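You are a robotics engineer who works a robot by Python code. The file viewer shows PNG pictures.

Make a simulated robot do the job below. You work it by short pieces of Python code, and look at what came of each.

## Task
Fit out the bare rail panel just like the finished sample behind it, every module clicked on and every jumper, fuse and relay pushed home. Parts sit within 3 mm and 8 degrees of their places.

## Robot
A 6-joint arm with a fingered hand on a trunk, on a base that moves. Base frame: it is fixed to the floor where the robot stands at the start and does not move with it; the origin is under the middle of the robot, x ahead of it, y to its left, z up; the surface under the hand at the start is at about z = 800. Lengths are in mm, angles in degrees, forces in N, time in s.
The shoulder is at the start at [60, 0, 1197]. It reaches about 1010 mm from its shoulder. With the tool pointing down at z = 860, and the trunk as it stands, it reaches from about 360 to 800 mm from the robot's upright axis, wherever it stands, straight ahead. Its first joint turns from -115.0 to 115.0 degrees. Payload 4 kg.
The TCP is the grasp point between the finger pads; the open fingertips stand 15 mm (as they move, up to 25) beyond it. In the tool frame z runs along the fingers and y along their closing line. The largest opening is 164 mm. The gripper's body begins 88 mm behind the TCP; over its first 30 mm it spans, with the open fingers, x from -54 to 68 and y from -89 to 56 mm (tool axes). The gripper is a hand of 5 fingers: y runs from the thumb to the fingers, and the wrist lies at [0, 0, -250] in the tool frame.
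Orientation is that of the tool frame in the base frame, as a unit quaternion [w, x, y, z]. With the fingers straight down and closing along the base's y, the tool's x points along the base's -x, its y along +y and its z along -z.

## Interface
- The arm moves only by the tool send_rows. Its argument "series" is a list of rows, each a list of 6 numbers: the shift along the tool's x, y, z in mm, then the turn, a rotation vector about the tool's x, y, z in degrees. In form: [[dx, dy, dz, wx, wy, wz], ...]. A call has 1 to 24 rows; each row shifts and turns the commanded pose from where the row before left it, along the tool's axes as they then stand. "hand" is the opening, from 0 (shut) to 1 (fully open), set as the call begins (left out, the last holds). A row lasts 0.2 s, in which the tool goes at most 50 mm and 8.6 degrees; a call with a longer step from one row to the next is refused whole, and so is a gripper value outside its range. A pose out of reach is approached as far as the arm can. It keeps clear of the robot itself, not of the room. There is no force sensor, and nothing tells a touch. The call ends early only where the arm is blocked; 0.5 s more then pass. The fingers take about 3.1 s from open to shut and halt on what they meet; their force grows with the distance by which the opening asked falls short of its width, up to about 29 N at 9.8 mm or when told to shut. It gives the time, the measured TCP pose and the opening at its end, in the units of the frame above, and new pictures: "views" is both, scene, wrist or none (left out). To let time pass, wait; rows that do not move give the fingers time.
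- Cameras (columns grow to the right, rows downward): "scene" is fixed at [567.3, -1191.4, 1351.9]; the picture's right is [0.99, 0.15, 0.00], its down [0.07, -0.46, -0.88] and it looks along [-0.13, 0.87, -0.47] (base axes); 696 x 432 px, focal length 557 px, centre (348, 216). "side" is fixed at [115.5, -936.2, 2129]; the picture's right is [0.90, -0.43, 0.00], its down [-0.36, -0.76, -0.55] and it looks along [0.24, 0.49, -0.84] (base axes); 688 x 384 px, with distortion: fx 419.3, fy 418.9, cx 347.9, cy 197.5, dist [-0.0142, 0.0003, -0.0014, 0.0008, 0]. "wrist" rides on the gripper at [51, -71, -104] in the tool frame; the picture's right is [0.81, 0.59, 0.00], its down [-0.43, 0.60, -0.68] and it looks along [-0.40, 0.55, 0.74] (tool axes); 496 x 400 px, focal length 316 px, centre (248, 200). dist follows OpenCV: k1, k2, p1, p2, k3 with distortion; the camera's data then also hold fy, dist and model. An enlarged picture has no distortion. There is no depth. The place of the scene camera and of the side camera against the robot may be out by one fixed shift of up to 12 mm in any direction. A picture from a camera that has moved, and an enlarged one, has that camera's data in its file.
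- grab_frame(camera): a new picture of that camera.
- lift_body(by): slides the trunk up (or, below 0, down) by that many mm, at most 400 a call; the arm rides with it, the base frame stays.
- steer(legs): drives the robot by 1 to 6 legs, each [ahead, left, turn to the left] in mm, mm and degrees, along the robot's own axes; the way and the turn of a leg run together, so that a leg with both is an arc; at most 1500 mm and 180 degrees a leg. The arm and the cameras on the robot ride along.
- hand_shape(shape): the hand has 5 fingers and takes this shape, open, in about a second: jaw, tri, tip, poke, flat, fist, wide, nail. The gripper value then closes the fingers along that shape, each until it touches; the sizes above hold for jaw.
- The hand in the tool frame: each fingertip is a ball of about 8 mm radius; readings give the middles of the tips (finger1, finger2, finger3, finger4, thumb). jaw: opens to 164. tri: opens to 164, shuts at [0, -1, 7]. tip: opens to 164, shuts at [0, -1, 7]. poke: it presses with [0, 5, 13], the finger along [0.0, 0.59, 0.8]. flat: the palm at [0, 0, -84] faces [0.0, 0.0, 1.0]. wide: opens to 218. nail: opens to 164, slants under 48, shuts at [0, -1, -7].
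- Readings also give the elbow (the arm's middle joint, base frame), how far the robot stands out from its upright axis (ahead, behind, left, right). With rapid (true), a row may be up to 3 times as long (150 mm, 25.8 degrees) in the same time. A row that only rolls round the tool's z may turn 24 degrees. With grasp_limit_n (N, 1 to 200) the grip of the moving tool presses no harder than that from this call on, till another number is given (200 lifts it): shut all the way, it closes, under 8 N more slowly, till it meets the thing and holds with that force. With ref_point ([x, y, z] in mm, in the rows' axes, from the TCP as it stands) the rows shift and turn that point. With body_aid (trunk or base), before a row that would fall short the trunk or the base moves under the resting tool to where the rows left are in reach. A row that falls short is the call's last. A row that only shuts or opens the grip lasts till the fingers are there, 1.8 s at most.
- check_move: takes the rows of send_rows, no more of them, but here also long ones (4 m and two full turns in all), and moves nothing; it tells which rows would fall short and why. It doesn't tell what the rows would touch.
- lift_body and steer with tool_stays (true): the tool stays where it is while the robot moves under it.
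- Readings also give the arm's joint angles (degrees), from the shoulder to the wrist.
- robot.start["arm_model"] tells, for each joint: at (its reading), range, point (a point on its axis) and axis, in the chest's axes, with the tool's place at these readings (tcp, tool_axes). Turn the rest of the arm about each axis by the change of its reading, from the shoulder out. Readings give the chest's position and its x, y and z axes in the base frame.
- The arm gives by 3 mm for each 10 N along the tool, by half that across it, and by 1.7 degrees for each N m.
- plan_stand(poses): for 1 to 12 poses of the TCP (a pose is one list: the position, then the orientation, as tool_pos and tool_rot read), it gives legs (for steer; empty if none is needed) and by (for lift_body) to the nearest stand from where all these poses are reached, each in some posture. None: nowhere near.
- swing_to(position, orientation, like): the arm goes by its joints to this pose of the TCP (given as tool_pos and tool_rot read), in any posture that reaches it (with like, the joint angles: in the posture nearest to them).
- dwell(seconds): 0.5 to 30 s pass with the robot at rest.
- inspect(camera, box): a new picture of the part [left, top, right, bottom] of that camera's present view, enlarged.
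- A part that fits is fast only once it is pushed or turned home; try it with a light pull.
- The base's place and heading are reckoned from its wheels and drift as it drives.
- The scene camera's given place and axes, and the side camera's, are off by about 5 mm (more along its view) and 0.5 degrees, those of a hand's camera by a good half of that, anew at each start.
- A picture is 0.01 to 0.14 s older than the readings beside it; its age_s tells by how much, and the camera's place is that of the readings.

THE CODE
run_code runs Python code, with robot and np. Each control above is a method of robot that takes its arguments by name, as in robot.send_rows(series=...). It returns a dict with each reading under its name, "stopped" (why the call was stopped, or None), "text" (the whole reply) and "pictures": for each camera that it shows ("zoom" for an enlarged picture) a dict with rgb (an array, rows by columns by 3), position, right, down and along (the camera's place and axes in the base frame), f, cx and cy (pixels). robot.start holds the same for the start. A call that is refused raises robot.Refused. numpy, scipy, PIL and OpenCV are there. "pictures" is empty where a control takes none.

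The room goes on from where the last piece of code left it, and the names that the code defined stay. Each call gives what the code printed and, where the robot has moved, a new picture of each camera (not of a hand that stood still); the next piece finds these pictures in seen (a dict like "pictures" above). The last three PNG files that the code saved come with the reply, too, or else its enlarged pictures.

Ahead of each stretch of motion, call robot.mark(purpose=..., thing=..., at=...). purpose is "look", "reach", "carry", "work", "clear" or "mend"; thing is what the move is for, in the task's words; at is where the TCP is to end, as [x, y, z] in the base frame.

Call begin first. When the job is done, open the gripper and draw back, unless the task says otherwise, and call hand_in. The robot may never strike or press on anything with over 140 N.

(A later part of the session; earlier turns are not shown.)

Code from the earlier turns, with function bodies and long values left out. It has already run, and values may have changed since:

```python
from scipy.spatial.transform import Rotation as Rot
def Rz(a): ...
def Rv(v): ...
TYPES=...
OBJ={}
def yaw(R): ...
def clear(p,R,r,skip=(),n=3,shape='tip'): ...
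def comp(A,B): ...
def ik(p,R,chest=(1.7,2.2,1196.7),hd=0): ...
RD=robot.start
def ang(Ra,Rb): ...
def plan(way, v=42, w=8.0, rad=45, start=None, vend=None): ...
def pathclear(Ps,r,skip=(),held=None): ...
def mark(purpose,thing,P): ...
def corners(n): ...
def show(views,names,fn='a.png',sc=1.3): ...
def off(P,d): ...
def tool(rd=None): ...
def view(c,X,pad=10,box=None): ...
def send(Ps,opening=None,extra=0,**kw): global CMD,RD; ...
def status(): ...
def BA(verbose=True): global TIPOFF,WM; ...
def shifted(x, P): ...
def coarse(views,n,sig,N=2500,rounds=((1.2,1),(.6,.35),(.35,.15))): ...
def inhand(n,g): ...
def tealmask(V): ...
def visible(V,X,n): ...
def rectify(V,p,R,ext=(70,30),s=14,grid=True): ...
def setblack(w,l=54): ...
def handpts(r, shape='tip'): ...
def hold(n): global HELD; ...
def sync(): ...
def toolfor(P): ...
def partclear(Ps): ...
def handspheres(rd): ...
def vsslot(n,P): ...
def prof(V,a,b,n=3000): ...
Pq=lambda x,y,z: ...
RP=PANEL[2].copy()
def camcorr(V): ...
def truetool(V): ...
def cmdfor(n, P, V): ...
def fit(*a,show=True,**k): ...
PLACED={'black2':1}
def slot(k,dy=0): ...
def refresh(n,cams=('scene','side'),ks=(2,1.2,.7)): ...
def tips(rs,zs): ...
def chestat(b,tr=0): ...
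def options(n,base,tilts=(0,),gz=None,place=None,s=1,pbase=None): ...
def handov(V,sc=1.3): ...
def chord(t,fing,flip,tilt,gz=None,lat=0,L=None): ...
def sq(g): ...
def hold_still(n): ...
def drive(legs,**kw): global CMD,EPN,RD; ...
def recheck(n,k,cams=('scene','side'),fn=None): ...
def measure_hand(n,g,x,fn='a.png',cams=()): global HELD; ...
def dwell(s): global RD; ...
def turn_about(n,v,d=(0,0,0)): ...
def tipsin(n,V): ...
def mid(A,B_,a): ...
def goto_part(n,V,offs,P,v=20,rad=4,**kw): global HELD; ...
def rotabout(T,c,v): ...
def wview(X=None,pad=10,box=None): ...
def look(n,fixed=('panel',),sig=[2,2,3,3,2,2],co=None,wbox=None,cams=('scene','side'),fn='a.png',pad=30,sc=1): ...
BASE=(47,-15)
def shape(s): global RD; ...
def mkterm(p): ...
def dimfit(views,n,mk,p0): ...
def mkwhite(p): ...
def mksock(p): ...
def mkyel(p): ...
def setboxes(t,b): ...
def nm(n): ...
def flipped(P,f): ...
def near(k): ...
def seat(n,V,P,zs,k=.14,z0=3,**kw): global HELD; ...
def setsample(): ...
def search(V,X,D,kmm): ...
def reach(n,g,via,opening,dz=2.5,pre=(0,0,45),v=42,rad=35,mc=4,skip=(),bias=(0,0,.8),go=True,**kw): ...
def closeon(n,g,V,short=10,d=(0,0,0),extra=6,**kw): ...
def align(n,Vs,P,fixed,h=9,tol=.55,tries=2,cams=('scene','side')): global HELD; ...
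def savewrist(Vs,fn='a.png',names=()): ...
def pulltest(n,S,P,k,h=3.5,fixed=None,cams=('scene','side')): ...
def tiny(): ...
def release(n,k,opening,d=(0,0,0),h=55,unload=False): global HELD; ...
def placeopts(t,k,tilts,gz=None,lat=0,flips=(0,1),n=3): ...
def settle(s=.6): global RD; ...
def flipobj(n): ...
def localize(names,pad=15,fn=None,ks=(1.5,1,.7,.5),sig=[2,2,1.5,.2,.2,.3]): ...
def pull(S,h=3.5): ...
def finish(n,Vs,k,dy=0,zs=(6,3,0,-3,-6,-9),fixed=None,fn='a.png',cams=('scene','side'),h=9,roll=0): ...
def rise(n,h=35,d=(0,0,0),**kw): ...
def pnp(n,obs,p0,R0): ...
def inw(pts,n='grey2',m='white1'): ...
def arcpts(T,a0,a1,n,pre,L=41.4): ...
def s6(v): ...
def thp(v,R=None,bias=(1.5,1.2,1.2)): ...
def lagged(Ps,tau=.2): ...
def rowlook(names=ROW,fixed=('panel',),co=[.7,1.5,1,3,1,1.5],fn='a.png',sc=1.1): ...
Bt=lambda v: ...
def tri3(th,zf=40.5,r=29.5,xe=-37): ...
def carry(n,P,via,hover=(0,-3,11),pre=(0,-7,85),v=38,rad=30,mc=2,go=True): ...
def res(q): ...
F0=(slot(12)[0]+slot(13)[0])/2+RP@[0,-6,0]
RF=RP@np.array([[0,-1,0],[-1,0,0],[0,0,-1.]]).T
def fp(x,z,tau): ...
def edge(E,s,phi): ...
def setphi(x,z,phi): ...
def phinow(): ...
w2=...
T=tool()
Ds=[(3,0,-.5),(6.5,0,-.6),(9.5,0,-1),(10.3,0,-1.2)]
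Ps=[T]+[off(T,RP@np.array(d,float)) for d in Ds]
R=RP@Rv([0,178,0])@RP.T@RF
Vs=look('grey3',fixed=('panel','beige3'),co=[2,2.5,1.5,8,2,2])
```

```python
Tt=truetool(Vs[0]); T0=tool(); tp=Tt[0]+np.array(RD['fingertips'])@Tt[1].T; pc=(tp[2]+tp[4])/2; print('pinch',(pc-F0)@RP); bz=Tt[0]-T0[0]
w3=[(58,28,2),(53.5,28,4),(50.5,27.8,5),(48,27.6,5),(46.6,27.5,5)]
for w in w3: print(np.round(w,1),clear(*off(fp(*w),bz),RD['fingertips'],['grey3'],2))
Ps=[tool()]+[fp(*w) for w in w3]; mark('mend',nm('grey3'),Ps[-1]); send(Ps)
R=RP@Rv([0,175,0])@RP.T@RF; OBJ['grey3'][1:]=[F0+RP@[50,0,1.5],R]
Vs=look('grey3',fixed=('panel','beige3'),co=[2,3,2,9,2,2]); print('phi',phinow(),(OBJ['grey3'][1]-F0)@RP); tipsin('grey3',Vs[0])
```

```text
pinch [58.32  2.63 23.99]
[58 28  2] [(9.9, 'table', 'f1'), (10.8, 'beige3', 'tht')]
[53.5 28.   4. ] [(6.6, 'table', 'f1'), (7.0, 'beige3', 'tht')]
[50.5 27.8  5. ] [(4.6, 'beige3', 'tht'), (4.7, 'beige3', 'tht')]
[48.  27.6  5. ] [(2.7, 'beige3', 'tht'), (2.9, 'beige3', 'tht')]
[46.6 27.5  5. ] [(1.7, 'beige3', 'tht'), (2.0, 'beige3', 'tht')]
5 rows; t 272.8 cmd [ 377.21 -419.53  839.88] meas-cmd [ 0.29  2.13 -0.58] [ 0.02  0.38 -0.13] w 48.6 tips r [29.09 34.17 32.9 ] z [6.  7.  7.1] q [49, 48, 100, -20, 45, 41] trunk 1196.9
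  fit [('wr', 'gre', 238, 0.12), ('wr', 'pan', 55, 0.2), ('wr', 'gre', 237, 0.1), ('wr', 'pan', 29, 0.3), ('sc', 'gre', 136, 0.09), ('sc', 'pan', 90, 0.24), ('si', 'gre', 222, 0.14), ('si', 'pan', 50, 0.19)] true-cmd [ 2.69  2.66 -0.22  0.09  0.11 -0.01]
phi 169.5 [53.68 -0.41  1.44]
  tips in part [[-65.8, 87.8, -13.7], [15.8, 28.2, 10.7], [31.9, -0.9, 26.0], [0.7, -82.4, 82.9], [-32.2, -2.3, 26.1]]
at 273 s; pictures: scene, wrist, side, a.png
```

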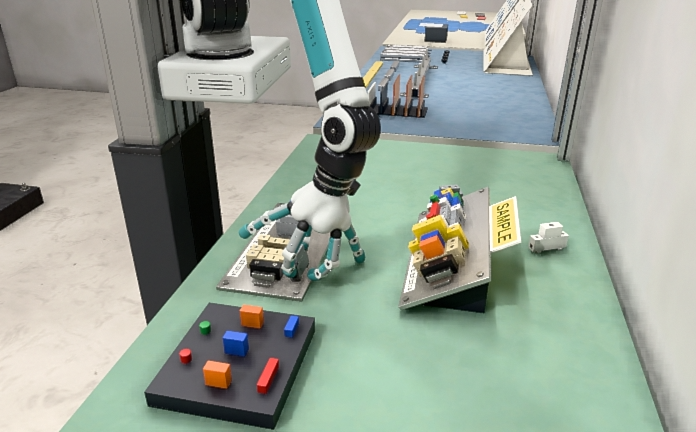

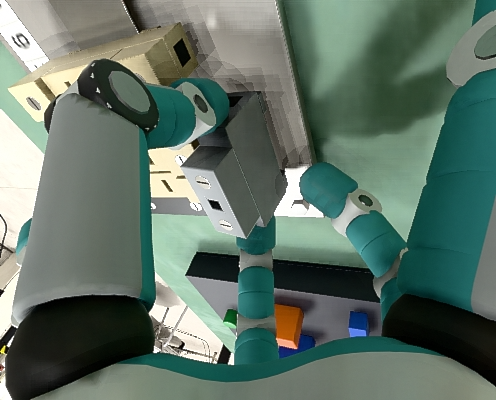

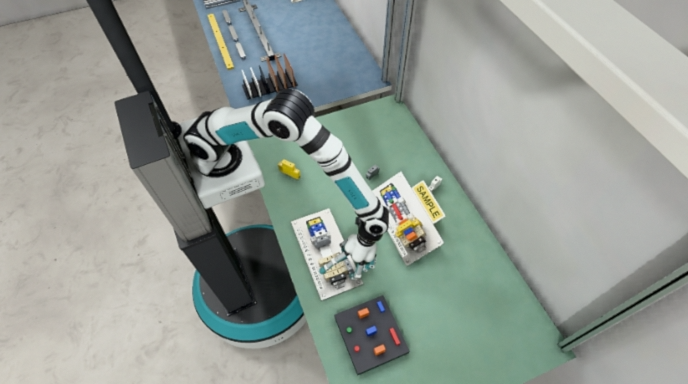

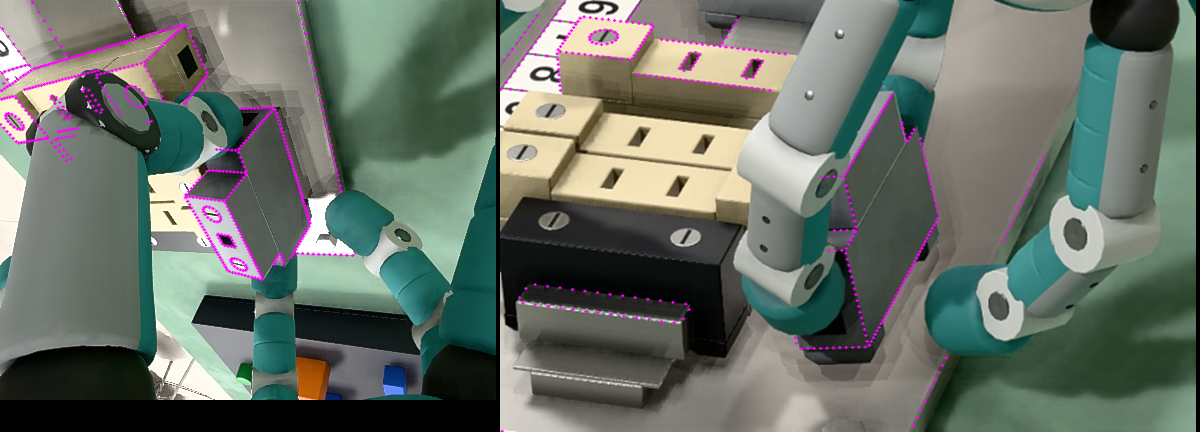

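```python
T=tool(); Ds=[(-1.3,0,0),(-2.3,0,0),(-2.3,0,-.5),(-1,0,-2),(0,0,-3.3)]; Ps=[T]+[off(T,RP@np.array(d,float)) for d in Ds]; mark('mend',nm('grey3'),Ps[-1]); send(Ps)
R=RP@Rv([0,178,0])@RP.T@RF; OBJ['grey3'][1:]=[F0+RP@[50,0,-1.3],R]
Vs=look('grey3',fixed=('panel','beige3'),co=[2,2.5,1.5,6,2,2]); print('phi',phinow(),(OBJ['grey3'][1]-F0)@RP,Rot.from_matrix(OBJ['grey3'][2]).as_euler('xyz',degrees=True)); tipsin('grey3',Vs[0])
```

```text
5 rows; t 274.3 cmd [ 377.21 -419.53  836.58] meas-cmd [ 0.79  0.53 -0.48] [ 0.07  0.15 -0.02] w 48.6 tips r [28.36 34.59 32.9 ] z [5.3 7.5 7.1] q [49, 48, 99, -20, 45, 41] trunk 1196.9
  fit [('wr', 'gre', 240, 0.14), ('wr', 'pan', 55, 0.32), ('wr', 'gre', 242, 0.08), ('wr', 'pan', 30, 0.44), ('sc', 'gre', 150, 0.08), ('sc', 'pan', 79, 0.34), ('si', 'gre', 180, 0.15), ('si', 'pan', 61, 0.14)] true-cmd [2.89 2.05 1.17 0.17 0.12 0.02]
phi 178.6 [49.03 -0.99 -0.92] [  1.43  -0.57 -94.33]
  tips in part [[-64.0, 87.9, -0.8], [14.5, 31.2, 16.2], [32.1, -0.2, 25.6], [1.6, -86.6, 64.2], [-32.4, -1.8, 25.6]]
at 274 s; pictures: scene, wrist, side, a.png
```

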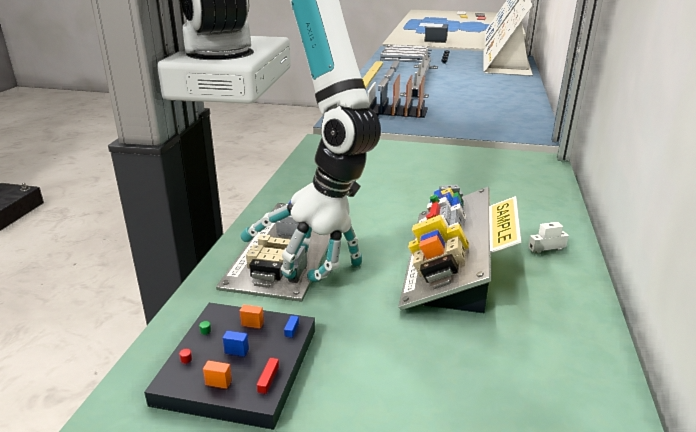

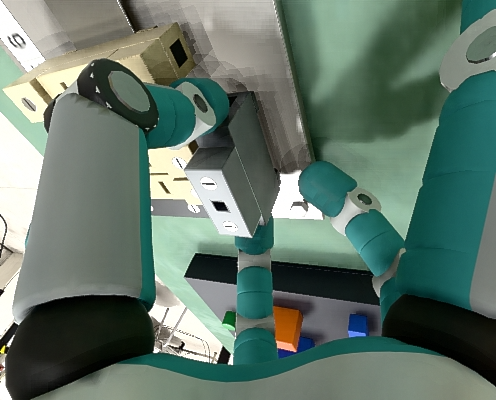

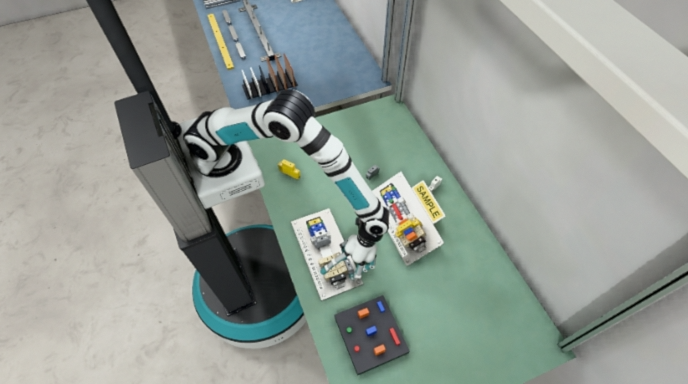

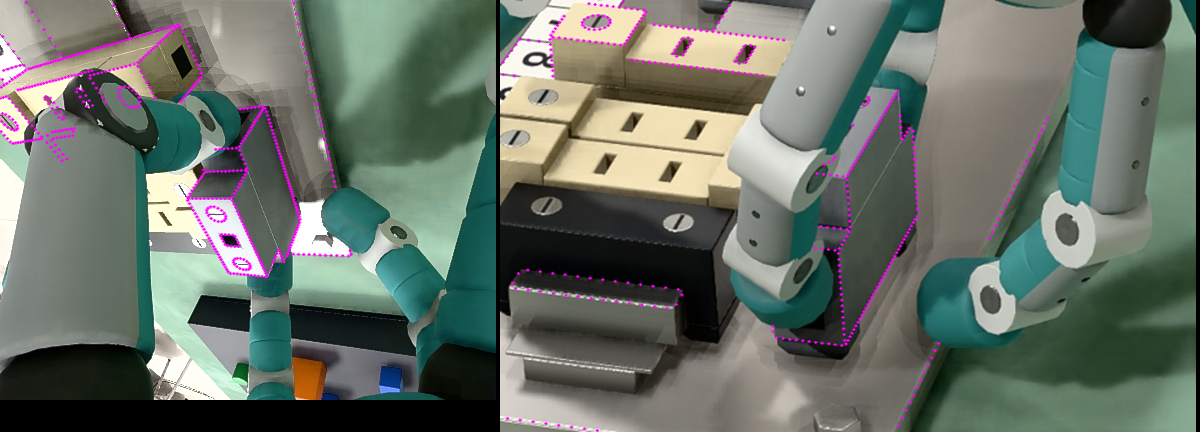

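```python
TYPES['term']['gz']=41.5
bz=camcorr(Vs[0])[:3]; T=tool(); T1=off(T,RP@[6,0,0]); mark('carry',nm('grey3'),T1); send([T,off(T,RP@[3,0,.3]),T1])
HELD=None; mark('clear',nm('grey3'),T1); send(hold_still(2),opening=68)
OBJ['grey3'][1:]=[OBJ['grey3'][1]+RP@[6,0,-.3],Rz(yaw(OBJ['grey3'][2])+180)]
g=chord('term',3,0,10,42.3); G=comp(OBJ['grey3'][1:],g[:2]); Gc=off(G,-bz+[0,0,1.5]); T=tool()
Ps=[T,(T[0]*.6+Gc[0]*.4,mid(T,Gc,.4)),(T[0]*.15+Gc[0]*.85,mid(T,Gc,.85)),Gc]; print(pathclear([off(Q,bz) for Q in Ps],42),ang(T[1],Gc[1]))
mark('reach',nm('grey3'),G); send(Ps)
Vs=look('grey3',fixed=('panel','beige3'),co=[2,2.5,.5,1,1,2],sig=[2,2,.5,.5,.5,2]); V=Vs[0]; x=camcorr(V); print((OBJ['grey3'][1]-F0)@RP,Rot.from_matrix(OBJ['grey3'][2]).as_euler('xyz',degrees=True)); tipsin('grey3',V)
```

```text
2 rows; t 275.2 cmd [ 383.2  -419.89  836.58] meas-cmd [ 1.2   2.09 -0.18] [ 0.07  0.15 -0.02] w 47.8 tips r [28.36 34.59 32.7 ] z [5.3 7.5 7.2] q [48, 49, 99, -19, 45, 41] trunk 1196.9
2 rows; t 277.0 cmd [ 383.2  -419.89  836.58] meas-cmd [ 1.1   2.19 -0.38] [ 0.05  0.15 -0.14] w 67.8 tips r [40.75 42.28 42.1 ] z [7.3 5.5 7.5] q [48, 49, 99, -19, 45, 41] trunk 1196.9
[(1.4, 'beige3', 'tht', 1), (1.6, 'grey3', 'f3t', 1)] 8.682329404887298
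3 rows; t 277.9 cmd [ 383.2  -421.54  856.12] meas-cmd [ 0.    2.64 -1.12] [0.1  0.3  0.05] w 67.8 tips r [40.75 42.28 42.1 ] z [7.3 5.5 7.5] q [52, 43, 104, -11, 39, 33] trunk 1196.9
  fit [('wr', 'gre', 209, 0.28), ('wr', 'pan', 70, 0.26), ('wr', 'gre', 179, 0.16), ('wr', 'pan', 55, 0.32), ('sc', 'gre', 249, 0.09), ('sc', 'pan', 90, 0.34), ('si', 'gre', 189, 0.24), ('si', 'pan', 37, 0.25)] true-cmd [ 3.11  0.53  2.09 -0.39  0.43  0.53]
[56.52 -1.32 -1.08] [-0.01  0.28 86.3 ]
  tips in part [[67.1, -105.0, 42.5], [-25.6, -40.0, 36.8], [-41.7, 5.1, 47.0], [-1.6, 103.8, 79.2], [38.6, 4.8, 44.7]]
at 278 s; pictures: scene, wrist, side, a.png
```

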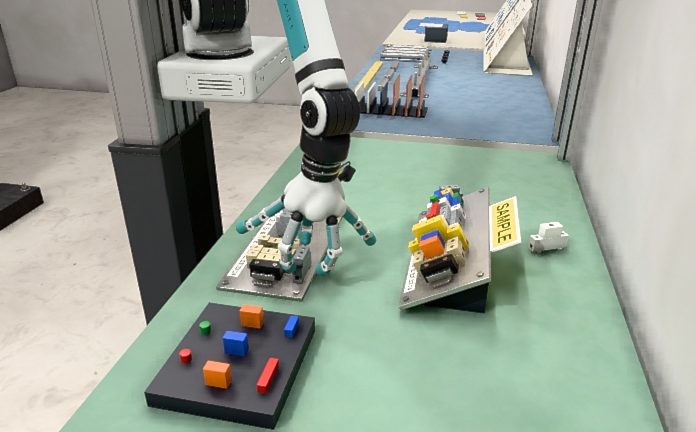

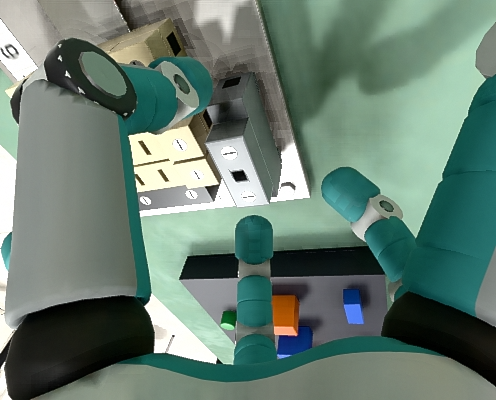

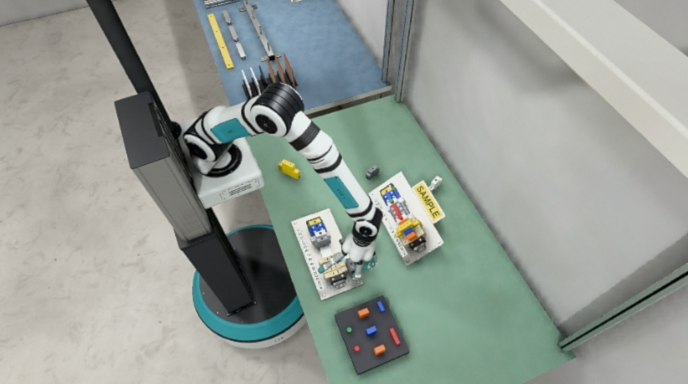

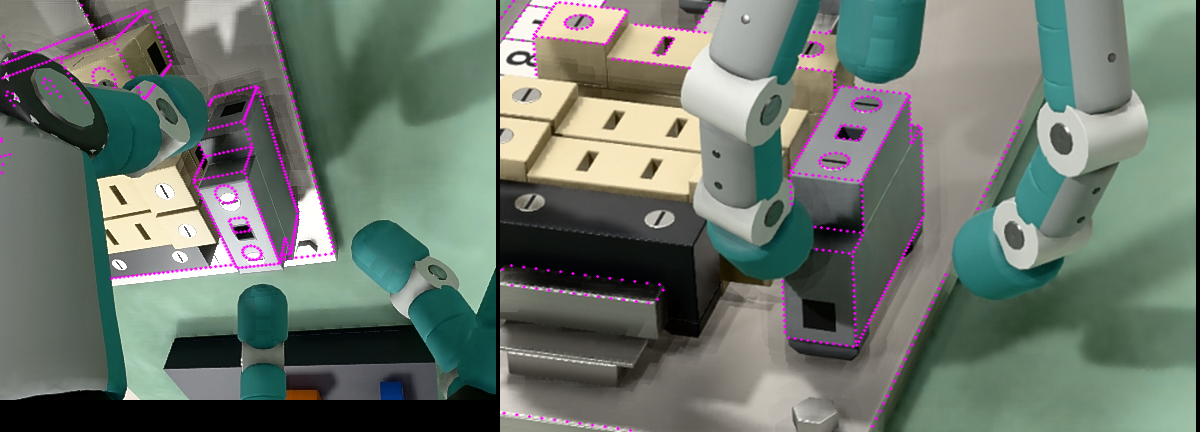

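```python
Vs=[view('scene',corners('grey3'),15),view('side',corners('grey3'),15)]; fit(Vs,{'grey3':[2,2,.5,.3,.3,2]},ks=(1.2,.7,.5),show='r'); print((OBJ['grey3'][1]-F0)@RP)
V,x=localize(['grey3']); tipsin('grey3',V)
closeon('grey3',g,V,short=14,d=(0,-.7,-.6),grasp_limit_n=17,extra=7)
Vs=measure_hand('grey3',g,x,cams=('scene',)); tipsin('grey3',Vs[0]); print(RD['fingertips'])
```

```text
resid [(scene, grey3, 251, 0.07), (side, grey3, 193, 0.15)]
[56.44 -1.04 -1.31]
 resid [(wrist, grey3, 266, 0.1)]
  true-cmd [ 2.77  3.27  1.2  -0.01  0.05 -0.  ] yaw 85.8
  tips in part [[69.6, -104.7, 42.9], [-23.0, -39.6, 36.2], [-39.1, 5.6, 46.0], [0.9, 104.5, 77.8], [41.2, 5.2, 44.2]]
  corr [-1.02 -2.33 -2.21]
1 rows; t 278.6 cmd [ 385.45 -422.74  853.91] meas-cmd [0.05 1.54 0.99] [-0.04  0.26 -0.19] w 67.8 tips r [40.75 42.28 42.1 ] z [7.3 5.5 7.5] q [52, 44, 103, -12, 39, 34] trunk 1196.9
8 rows; t 281.5 cmd [ 385.45 -422.74  853.91] meas-cmd [-0.45  1.84  1.09] [ 0.05  0.39 -0.31] w 34.1 tips r [ 9.87 28.62 23.  ] z [-0.4  7.2  5.7] q [52, 44, 104, -12, 39, 34] trunk 1196.9
 resid [(wrist, grey3, 175, 0.22), (scene, grey3, 118, 0.27)]
  in hand vs plan: shift [-3.28 -2.26  0.72] turn [-0.79 -1.45  0.9 ]
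  tips in part [[58.5, -85.2, 26.3], [-2.9, -15.6, 45.8], [-24.6, 0.1, 41.6], [5.1, 87.5, 60.6], [25.1, -0.2, 41.9]]
[[92.2, -29.8, 4.4], [5.5, 8.2, -0.4], [-14.8, 24.5, 7.2], [-91.8, -29.8, 4.2], [-0.1, -23.0, 5.7]]
at 281 s; pictures: scene, wrist, side, a.png
```

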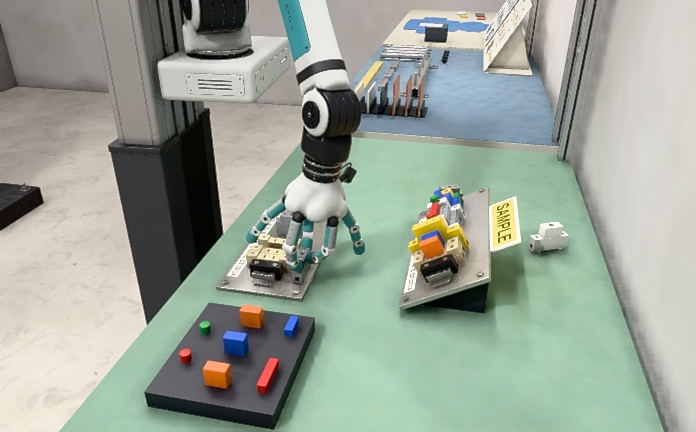

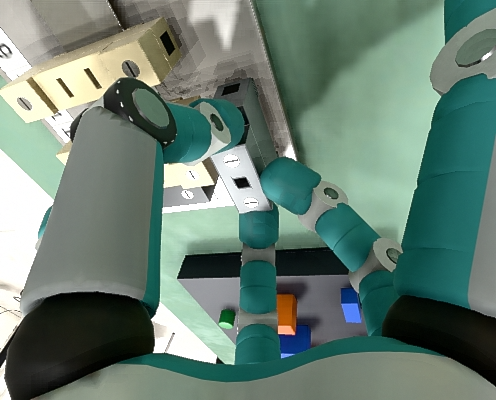

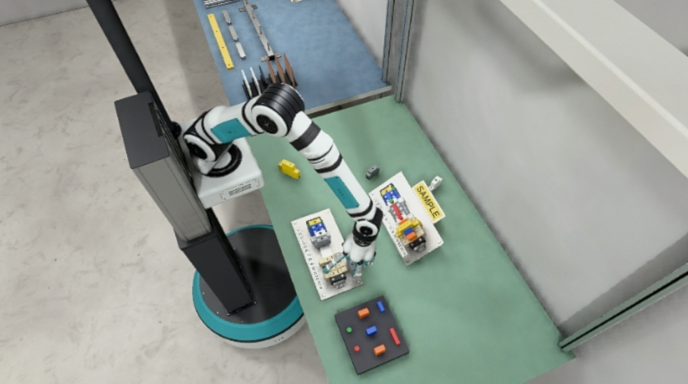

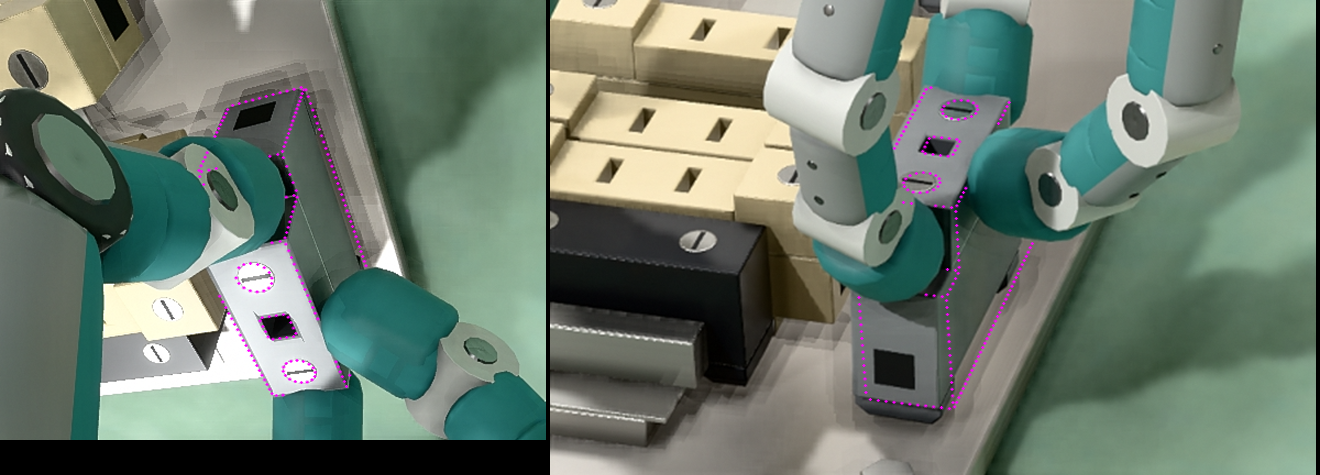

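```python
send(hold_still(3),grasp_limit_n=11)
Vs=measure_hand('grey3',g,x,cams=('scene',)); tipsin('grey3',Vs[0]); print(RD['fingertips'])
```

```text
3 rows; t 282.3 cmd [ 385.45 -422.74  853.91] meas-cmd [-0.15  1.64  0.99] [ 0.06  0.39 -0.2 ] w 33.5 tips r [13.01 29.63 23.  ] z [2.7 6.3 5.7] q [52, 44, 104, -12, 39, 34] trunk 1196.9
 resid [(wrist, grey3, 189, 0.28), (scene, grey3, 189, 0.19)]
  in hand vs plan: shift [-3.14 -1.27  0.34] turn [ 1.4  -0.49 -1.04]
  tips in part [[59.5, -82.0, 31.0], [-4.4, -18.7, 43.3], [-25.5, -1.0, 42.6], [1.4, 84.5, 55.8], [25.0, -0.3, 42.7]]
[[89.1, -28.9, 4.7], [7.4, 10.7, 2.7], [-15.9, 25.0, 6.3], [-89.0, -28.5, 5.7], [-0.1, -23.0, 5.7]]
at 282 s; pictures: scene, wrist, side, a.png
```

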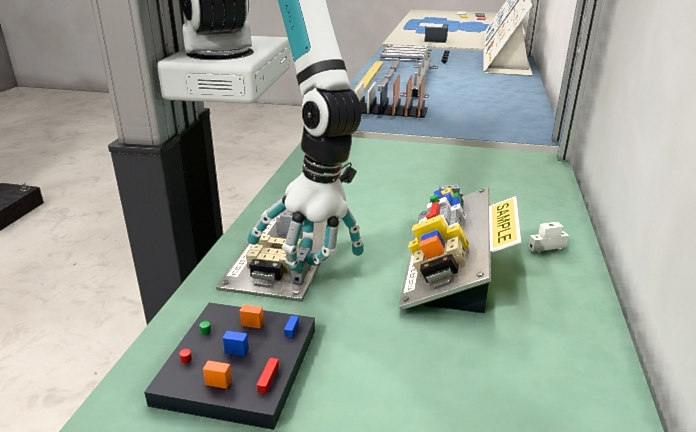

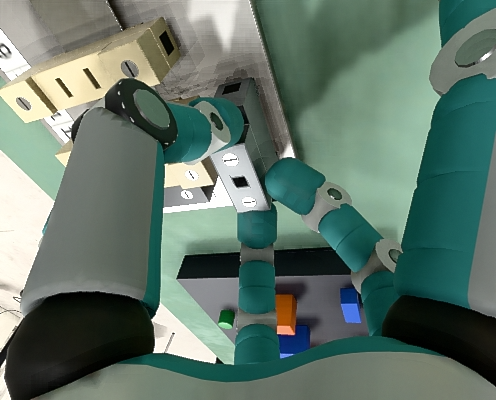

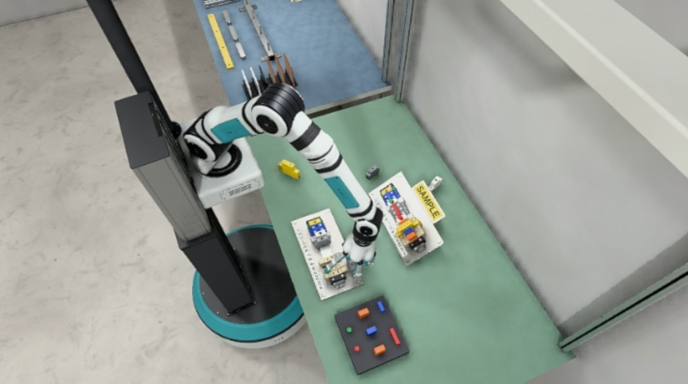

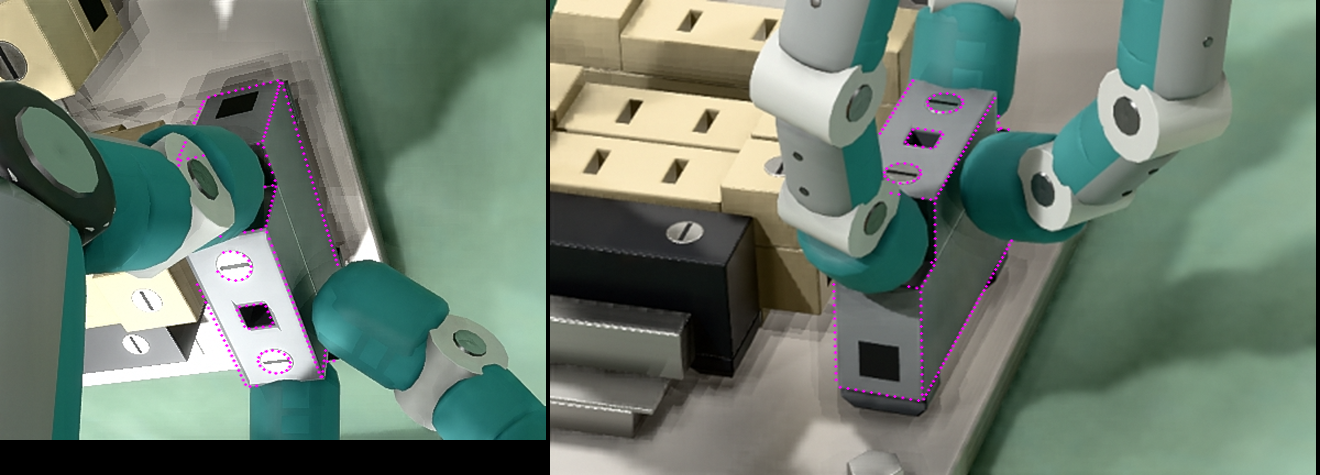

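```python
n='grey3'; S7=slot(7); p0=(OBJ[n][1]-S7[0])@RP; y0=yaw(RP.T@OBJ[n][2]); print(p0,y0)
bz=truetool(Vs[0])[0]-tool()[0]
def pp(v,yw): return off(toolfor((S7[0]+RP@np.array(v,float),RP@Rz(yw))),-bz)
T=tool(); Ps=plan([off(T,RP@[5,0,22]),pp((80,-65,24),58),pp((76,-22,24),18),pp((48,-9,22),0),pp((0,-8,18),0),pp((0,-4.5,13),0)],v=24,w=8,rad=14)
Lg=[off(Q,bz) for Q in lagged(Ps)]; c1=pathclear(Lg[3:],RD['fingertips'],[n]); c2=partclear(Lg[2:]); print(len(Ps),c1,c2,[ik(*Q,chestat(BASE))[0] for Q in Ps[::5]])
assert c1[0][0]>3 and c2[0][0]>2.5
mark('carry',nm(n),toolfor(S7)); send(Ps); settle(.5); OBJ[n][1:]=off(S7,RP@[0,-4.5,13])
Vs=look(n,fixed=near(7)+('white1',),co=[2,2.5,2,5,1.5,1.5]); vsslot(n,S7); tipsin(n,Vs[0])
```

```text
[  57.32 -108.82   -1.54] 88.2366583696391
17 [(7.6, 'grey2', 'f3t', 33), (13.8, 'beige1', 'f1', 35), (14.1, 'earth', 'f4', 35), (14.2, 'blue2', 'f4', 35)] [(4.2, 'grey2', 36), (7.2, 'rail', 36), (9.1, 'beige3', 21), (12.1, 'panel', 2)] [array([ 52.,  44., 103., -12.,  39.,  34.]), array([ 50.,  40., 106.,  -5.,  42.,  58.]), array([ 50.,  37., 112.,   4.,  39.,  89.]), array([ 58.,  32., 124.,   8.,  31.,  99.])]
16 rows; t 286.2 cmd [ 327.22 -326.26  868.67] meas-cmd [ 1.68  2.76 -0.17] [ 0.16  0.24 -0.03] w 33.7 tips r [13.46 29.63 23.  ] z [3.  6.3 5.7] q [57, 32, 125, 8, 30, 98] trunk 1197.4
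  fit [('wr', 'gre', 185, 0.12), ('wr', 'pan', 106, 0.21), ('wr', 'gre', 198, 0.07), ('wr', 'pan', 58, 0.13), ('sc', 'gre', 102, 0.1), ('sc', 'pan', 112, 0.12), ('si', 'gre', 33, 0.15), ('si', 'pan', 105, 0.07)] true-cmd [ 3.02  2.48  0.81  0.35  0.17 -0.13]
   grey3 vs place [ 0.47 -5.31 12.38] [ 0.37 -0.14  0.47]
  tips in part [[58.6, -82.2, 31.0], [-4.7, -18.8, 43.3], [-25.6, -0.4, 43.0], [2.2, 84.9, 56.0], [25.7, 0.2, 43.1]]
at 287 s; pictures: scene, wrist, side, a.png
```

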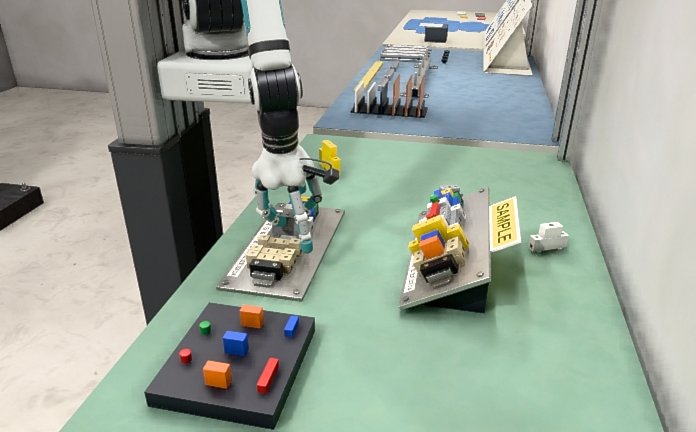

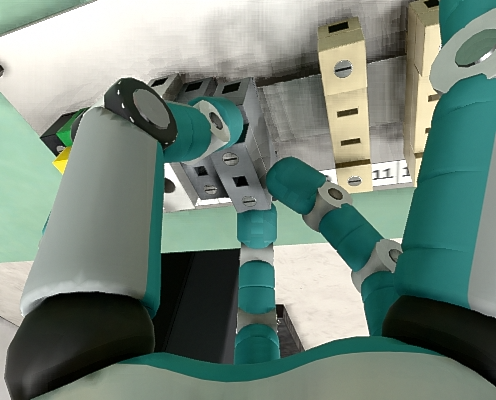

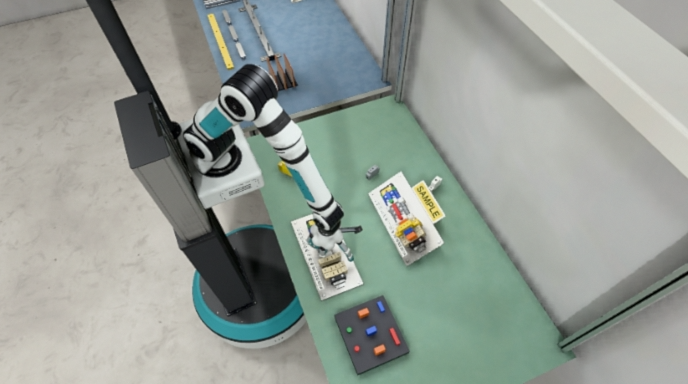

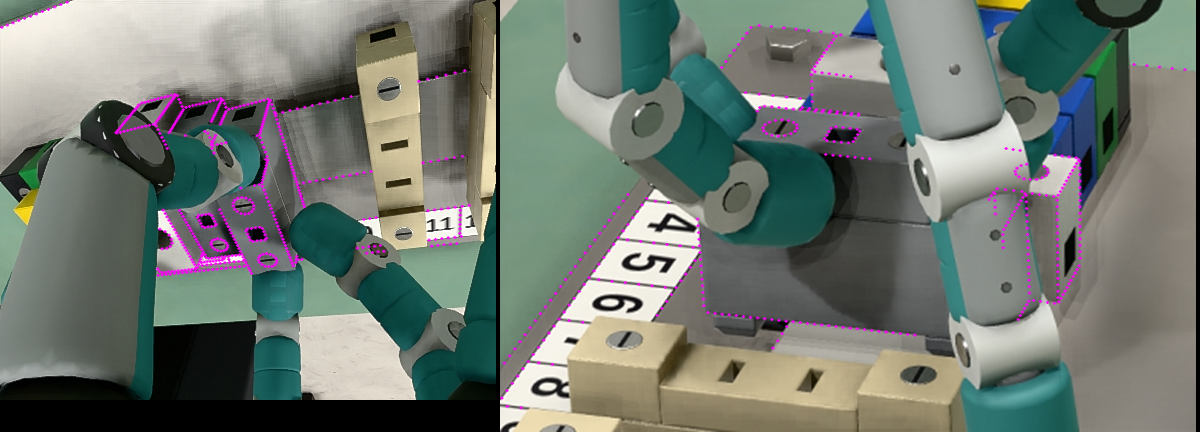

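```python
Vg=[Vs[0],view('scene',corners('grey2'),15)]; fit(Vg,{'grey2':[.5,1,.5,1.5,.5,.5]},['panel','white1','beige3'],camsig=[1,1,1,.2,.2,.2],ks=(1,.7,.5),show='r'); p6,e6=vsslot('grey2',slot(6))
dy=float(np.clip(p6[1]-46*np.radians(e6[0]),-.6,.3)); print('dy',dy)
fx=('panel','grey2','beige3')
S,Vs,p,e=finish(n,Vs,7,dy=dy,fixed=fx,roll=.5)
if abs(p[2])<1.2:
    Vs,p,e=pulltest(n,S,slot(7),7,h=1.5,fixed=fx); tipsin(n,Vs[0])
```

```text
resid [(wrist, grey2, 102, 0.16), (wrist, panel, 107, 0.21), (wrist, white1, 104, 0.19), (wrist, beige3, 242, 0.14), (scene, grey2, 33, 0.33), (scene, panel, 64, 0.06), (scene, white1, 78, 0.16), (scene, beige3, 165, 0.12)]
   grey2 vs place [ 0.33 -0.65  0.21] [-0.5   0.02 -0.15]
dy -0.2533484814402677
2 rows; t 287.4 cmd [ 327.14 -321.39  865.23] meas-cmd [1.46 1.19 0.67] [0.19 0.16 0.12] w 33.3 tips r [13.46 29.37 23.9 ] z [3.  7.5 5.5] q [57, 32, 125, 8, 30, 99] trunk 1197.4
  fit [('wr', 'gre', 177, 0.12), ('wr', 'pan', 95, 0.19), ('wr', 'gre', 192, 0.08), ('wr', 'pan', 54, 0.17), ('sc', 'gre', 104, 0.08), ('sc', 'pan', 110, 0.12), ('si', 'gre', 37, 0.21), ('si', 'pan', 117, 0.07)] true-cmd [ 2.45  1.28  0.91  0.12  0.14 -0.04]
   grey3 vs place [-0.44 -1.32  8.93] [-0.2  -0.07  0.08]
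8 rows; t 289.4 cmd [ 327.68 -318.7   847.28] meas-cmd [ 0.42 -0.5   8.42] [-0.1   0.17  0.14] w 36.5 tips r [13.46 30.43 22.8 ] z [3.  5.4 4.8] q [57, 34, 124, 9, 29, 99] trunk 1197.5
  fit [('wr', 'gre', 156, 0.13), ('wr', 'pan', 82, 0.18), ('wr', 'gre', 170, 0.09), ('wr', 'pan', 48, 0.14), ('sc', 'gre', 68, 0.09), ('sc', 'pan', 77, 0.12), ('si', 'gre', 30, 0.24), ('si', 'pan', 112, 0.05)] true-cmd [ 3.08  0.02  8.91 -0.06  0.06  0.11]
   grey3 vs place [ 0.11 -0.45 -0.1 ] [ 0.12 -0.15  0.11]
  tips in part [[59.3, -82.0, 29.8], [-4.0, -18.7, 42.4], [-25.8, -0.3, 43.2], [2.8, 84.9, 55.5], [25.5, -0.6, 42.8]]
2 rows; t 290.0 cmd [ 327.72 -320.21  857.78] meas-cmd [ 0.48  1.21 -1.08] [-0.2   0.26 -0.04] w 35.1 tips r [13.46 29.79 23.5 ] z [3.  6.4 5.7] q [57, 33, 125, 9, 29, 99] trunk 1196.1
  fit [('wr', 'gre', 162, 0.14), ('wr', 'pan', 86, 0.12), ('wr', 'gre', 171, 0.09), ('wr', 'pan', 46, 0.11), ('sc', 'gre', 72, 0.07), ('sc', 'pan', 88, 0.13), ('si', 'gre', 32, 0.15), ('si', 'pan', 115, 0.06)] true-cmd [ 2.83  1.83 -0.58  0.04  0.24  0.02]
   grey3 vs place [ 0.05 -0.27 -0.11] [ 0.16 -0.31 -0.04]
  tips in part [[59.2, -81.8, 30.5], [-4.1, -18.5, 43.5], [-25.4, -0.8, 43.3], [2.7, 85.1, 56.6], [26.1, -0.2, 42.9]]
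at 290 s; pictures: scene, wrist, side, a.png
```

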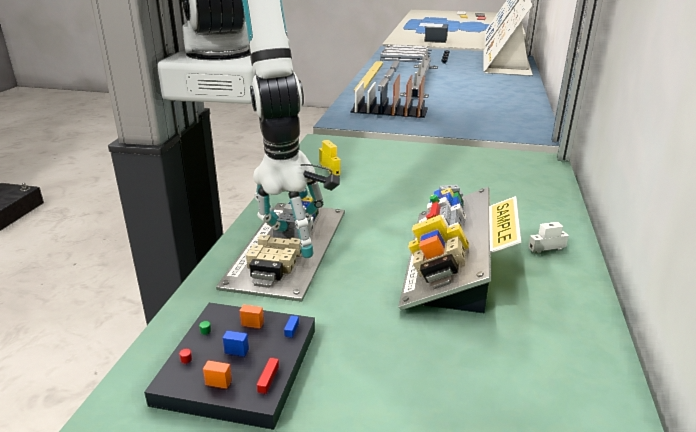

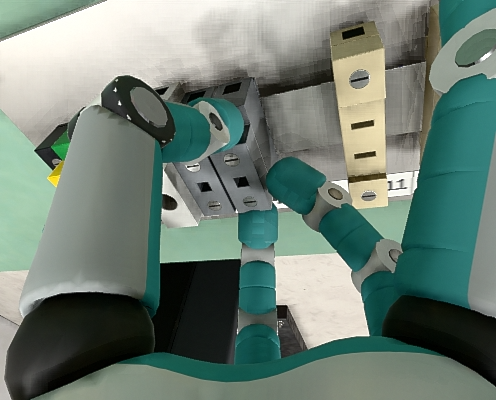

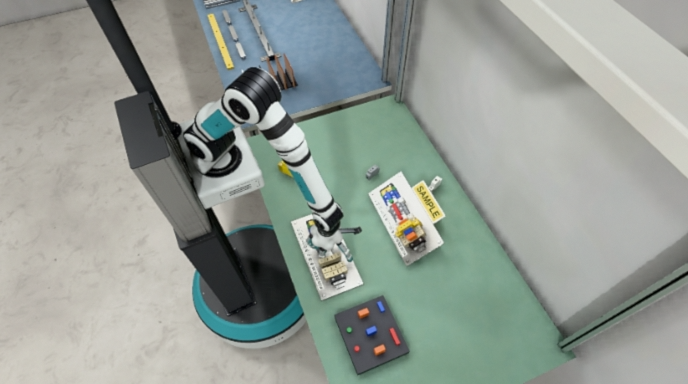

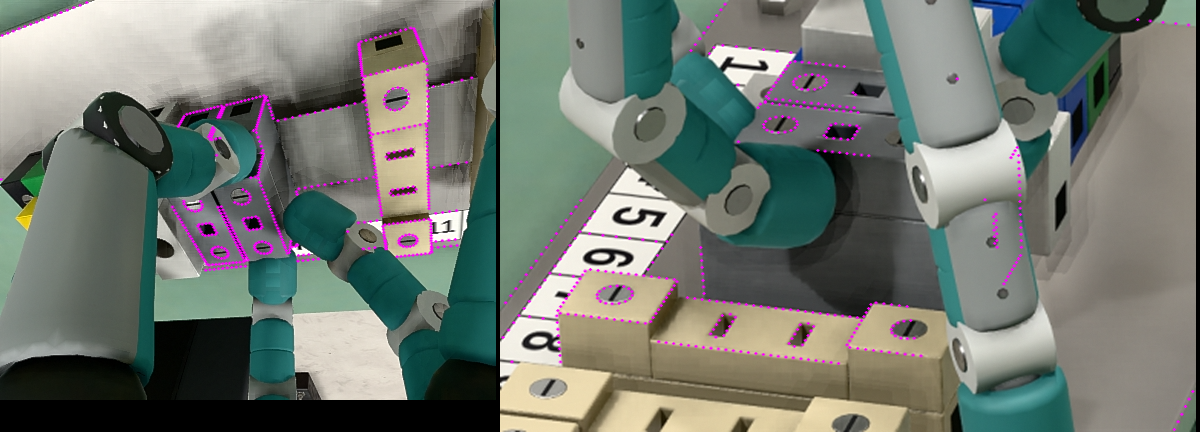

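```python
Tt=truetool(Vs[0]); print([clear(*Tt,r,['grey3'],2) for r in (30,31,33,35)])
release(n,7,47)
g=chord('term',3,0,10,42.3); n='grey1'
G=reach(n,g,[(0,0,58),(470,-150,935,0)],54,pre=(0,0,60),mc=2,skip=['grey3','grey2'],bias=(1,2,.5),go=False)
placeopts('term',8,(8,10,12),gz=42.3,flips=(0,)); tiny()
```

```text
[[(0.3, 'grey2', 'f3t'), (1.9, 'beige3', 'f2t')], [(0.8, 'grey2', 'f3t'), (1.2, 'beige3', 'f2t')], [(-0.0, 'beige3', 'f2t'), (1.9, 'grey2', 'f3t')], [(-1.2, 'beige3', 'f2t'), (1.7, 'beige3', 'f2t')]]
3 rows; t 291.8 cmd [ 327.72 -320.21  857.78] meas-cmd [-0.52  0.01  0.62] [-0.24 -0.01  0.19] w 47.6 tips r [30.38 31.83 31.1 ] z [6.  7.  6.4] q [57, 33, 125, 9, 29, 99] trunk 1196.6
15 hand [(-17.5, 'smods', 'f1', 8), (1.2, 'spanel', 'f1', 11), (7.3, 'sstand', 'f2p', 13)] q4 [9, 9, 12, 13, 12, 13] q5 [29, 36, 36, 40, 44, 41] q6 [99, 104, 112, 119, 121, 120] ikerr 0.0
Traceback (most recent call last):
  File "code166", line 4, in <module>
    G=reach(n,g,[(0,0,58),(470,-150,935,0)],54,pre=(0,0,60),mc=2,skip=['grey3','grey2'],bias=(1,2,.5),go=False)
  File "code69", line 13, in reach
    assert c1[0][0]>mc and max(q[1] for q in qs)<1
           ^^^^^^^^^^^^^^^^^^^^^^^^^^^^^^^^^^^^^^^
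AssertionError
at 292 s; pictures: scene, wrist, side
```

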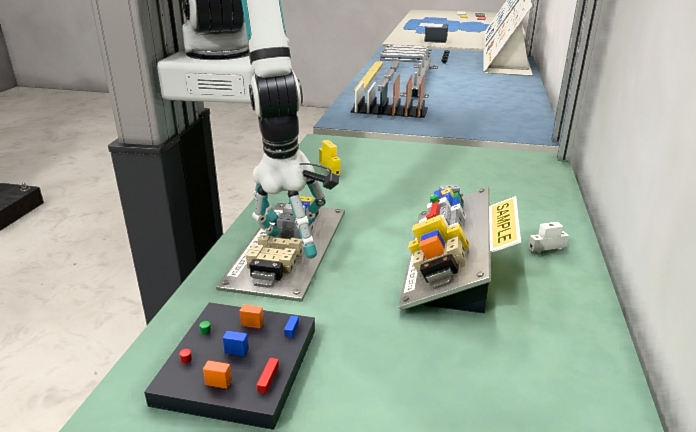

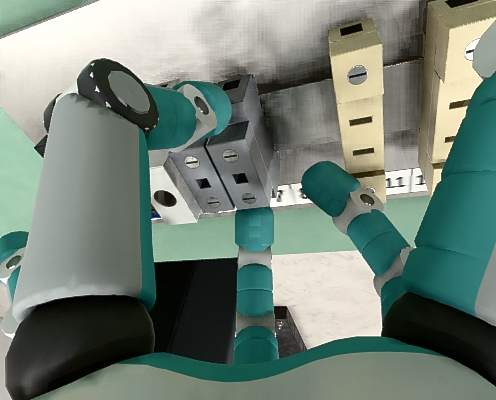

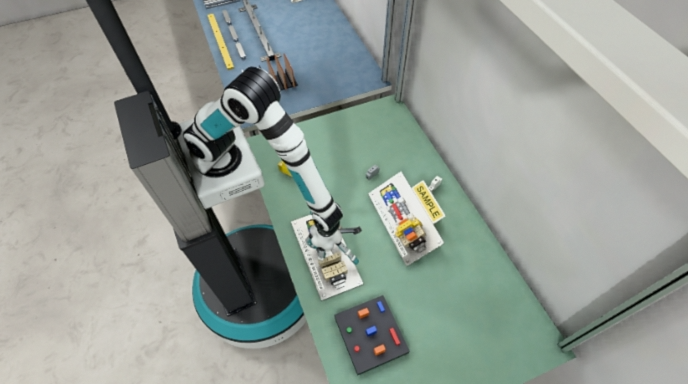

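```python
def reach(n,g,via,opening,dz=2.5,pre=(0,0,45),v=42,rad=30,mc=4,skip=(),bias=(0,0,.8),go=True,cut=5,**kw):
    T=tool(); G=comp(OBJ[n][1:],g[:2]); Gc=off(G,-np.array(bias)+[0,0,dz]); Hp=off(Gc,pre)
    pts=[T[0]+np.array(a,float) if len(a)==3 else np.array(a[:3],float) for a in via]+[Hp[0]]; d=np.cumsum(np.linalg.norm(np.diff([pts[0]]+pts,axis=0),axis=1)); d=d/max(d[-1],1e-6)
    Ps=plan([(p,mid(T,G,a)) for p,a in zip(pts,d)]+[Gc],v=v,rad=rad)
    Lg=[off(Q,bias) for Q in lagged(Ps)]; c1=pathclear(Lg[cut:],(opening+16)/2,[n]+list(skip)); c0=pathclear(Lg[cut:],(opening+16)/2,[k for k in OBJ if k!=n]); qs=[ik(*Q,chestat(BASE,RD['chest position'][2]-1196.7)) for Q in Ps[::3]+Ps[-1:]]
    print(len(Ps),'hand',c1[:3],'target',[c for c in c0 if c[1]==n],'q4',[int(q[0][3]) for q in qs],'q5',[int(q[0][4]) for q in qs],'q6',[int(q[0][5]) for q in qs],'ikerr',max(q[1] for q in qs))
    if go:
        assert c1[0][0]>mc and max(q[1] for q in qs)<1
        mark('reach',nm(n),G); send(Ps,opening=opening,**kw)
    return G
G=reach(n,g,[(0,0,62),(400,-120,935,0),(520,-45,925,0)],54,pre=(0,14,58),bias=(1,2,.5),go=False)
placeopts('term',8,(8,10,12),gz=42.3,flips=(0,))
```

```text
17 hand [(9.0, 'sstand', 'f2p', 33), (9.3, 'spanel', 'f1', 32), (27.1, 'white1', 'f3t', 1)] target [(4.8, 'grey1', 'tht', 31)] q4 [9, 9, 13, 15, 14, 13, 13] q5 [29, 35, 32, 33, 40, 42, 41] q6 [99, 103, 112, 122, 125, 121, 120] ikerr 0.0
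 place 8 fing 2 s 1 tilt 8 sq [(-1.7, 'beige3', 'f3t'), (-0.7, 'blue2', 'f1'), (0.3, 'blue1', 'f1')] open [(-5.3, 'beige3', 'f3t'), (-1.3, 'beige3', 'f3t')] (array([ 59.,  35., 123.,   9.,  29., -46.]), 0.0)
 place 8 fing 2 s 1 tilt 10 sq [(-2.5, 'beige3', 'f3t'), (1.2, 'beige3', 'f3t'), (1.2, 'grey3', 'tht')] open [(-6.6, 'beige3', 'f3t'), (-2.6, 'beige3', 'f3t')] (array([ 60.,  35., 122.,  11.,  31., -48.]), 0.0)
 place 8 fing 2 s 1 tilt 12 sq [(-3.3, 'beige3', 'f3t'), (0.4, 'beige3', 'f3t'), (1.2, 'grey3', 'tht')] open [(-8.0, 'beige3', 'f3t'), (-4.0, 'beige3', 'f3t')] (array([ 60.,  36., 121.,  12.,  34., -49.]), 0.0)
 place 8 fing 3 s 1 tilt 8 sq [(-1.8, 'beige3', 'f2t'), (-0.7, 'blue2', 'f4'), (0.3, 'blue1', 'f4')] open [(-5.5, 'beige3', 'f2t'), (-1.5, 'beige3', 'f2t')] (array([ 59.,  35., 124.,   9.,  29.,  98.]), 0.0)
 place 8 fing 3 s 1 tilt 10 sq [(-2.6, 'beige3', 'f2t'), (1.1, 'beige3', 'f2t'), (1.4, 'grey3', 'tht')] open [(-6.8, 'beige3', 'f2t'), (-2.8, 'beige3', 'f2t')] (array([ 60.,  35., 122.,  11.,  31.,  96.]), 0.0)
 place 8 fing 3 s 1 tilt 12 sq [(-3.3, 'beige3', 'f2t'), (0.3, 'beige3', 'f2t'), (1.4, 'grey3', 'tht')] open [(-8.1, 'beige3', 'f2t'), (-4.1, 'beige3', 'f2t')] (array([ 60.,  36., 121.,  12.,  34.,  95.]), 0.0)
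at 292 s; pictures: none, as the robot has not moved
```

```python
g=chord('term',3,0,9.5,42.3)
G=reach(n,g,[(0,0,62),(400,-120,935,0),(520,-45,925,0)],54,pre=(0,14,58),bias=(1,2,.5)); settle()
V,x=localize([n],fn='a.png'); tipsin(n,V)
for m in ['grey3','grey2','white1','beige3','beige1','beige2','black1']: recheck(m,PLACED[m])
```

```text
17 hand [(9.3, 'sstand', 'f2p', 33), (9.4, 'spanel', 'f1', 32), (27.0, 'white1', 'f3t', 1)] target [(4.8, 'grey1', 'tht', 31)] q4 [9, 9, 13, 15, 13, 12, 12] q5 [29, 35, 32, 33, 39, 42, 41] q6 [99, 103, 112, 123, 126, 121, 121] ikerr 0.0
16 rows; t 295.6 cmd [ 629.03 -107.62  849.7 ] meas-cmd [0.77 1.52 0.2 ] [-0.05  0.13 -0.13] w 55.1 tips r [34.87 36.61 34.71] z [5.9 7.2 6.2] q [14, 47, 97, 12, 40, 120] trunk 1197.1
 resid [(wrist, grey1, 246, 0.16)]
  true-cmd [ 1.76  2.81  0.23 -0.09 -0.01 -0.01] yaw 17.1
  tips in part [[71.4, -106.7, 44.9], [-19.7, -36.3, 39.6], [-33.9, 2.4, 44.7], [-0.1, 105.9, 81.0], [33.7, 3.0, 45.7]]
 resid [(scene, grey3, 257, 0.13), (side, grey3, 266, 0.12)]
   grey3 vs place [-0.06  0.17 -0.22] [ 0.85 -0.17  0.07]
 resid [(scene, grey2, 174, 0.12), (side, grey2, 162, 0.11)]
   grey2 vs place [ 0.    0.26 -0.08] [ 0.47 -0.09 -0.08]
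 resid [(scene, white1, 208, 0.14), (side, white1, 243, 0.13)]
   white1 vs place [-0.2  -0.09  0.05] [ 0.78  1.25 -0.09]
 resid [(scene, beige3, 256, 0.11), (side, beige3, 304, 0.1)]
   beige3 vs place [-0.1   0.42 -0.06] [0.76 0.27 0.3 ]
 resid [(scene, beige1, 185, 0.09), (side, beige1, 203, 0.22)]
   beige1 vs place [-0.05  0.28  0.46] [ 3.51 -0.01 -0.11]
 resid [(scene, beige2, 271, 0.1), (side, beige2, 274, 0.11)]
   beige2 vs place [-0.15 -0.43  0.08] [1.75 0.11 0.51]
 resid [(scene, black1, 166, 0.1), (side, black1, 154, 0.16)]
   black1 vs place [-0.29  0.86 -0.12] [ 2.83 -0.09  0.15]
at 296 s; pictures: scene, wrist, side, a.png
```

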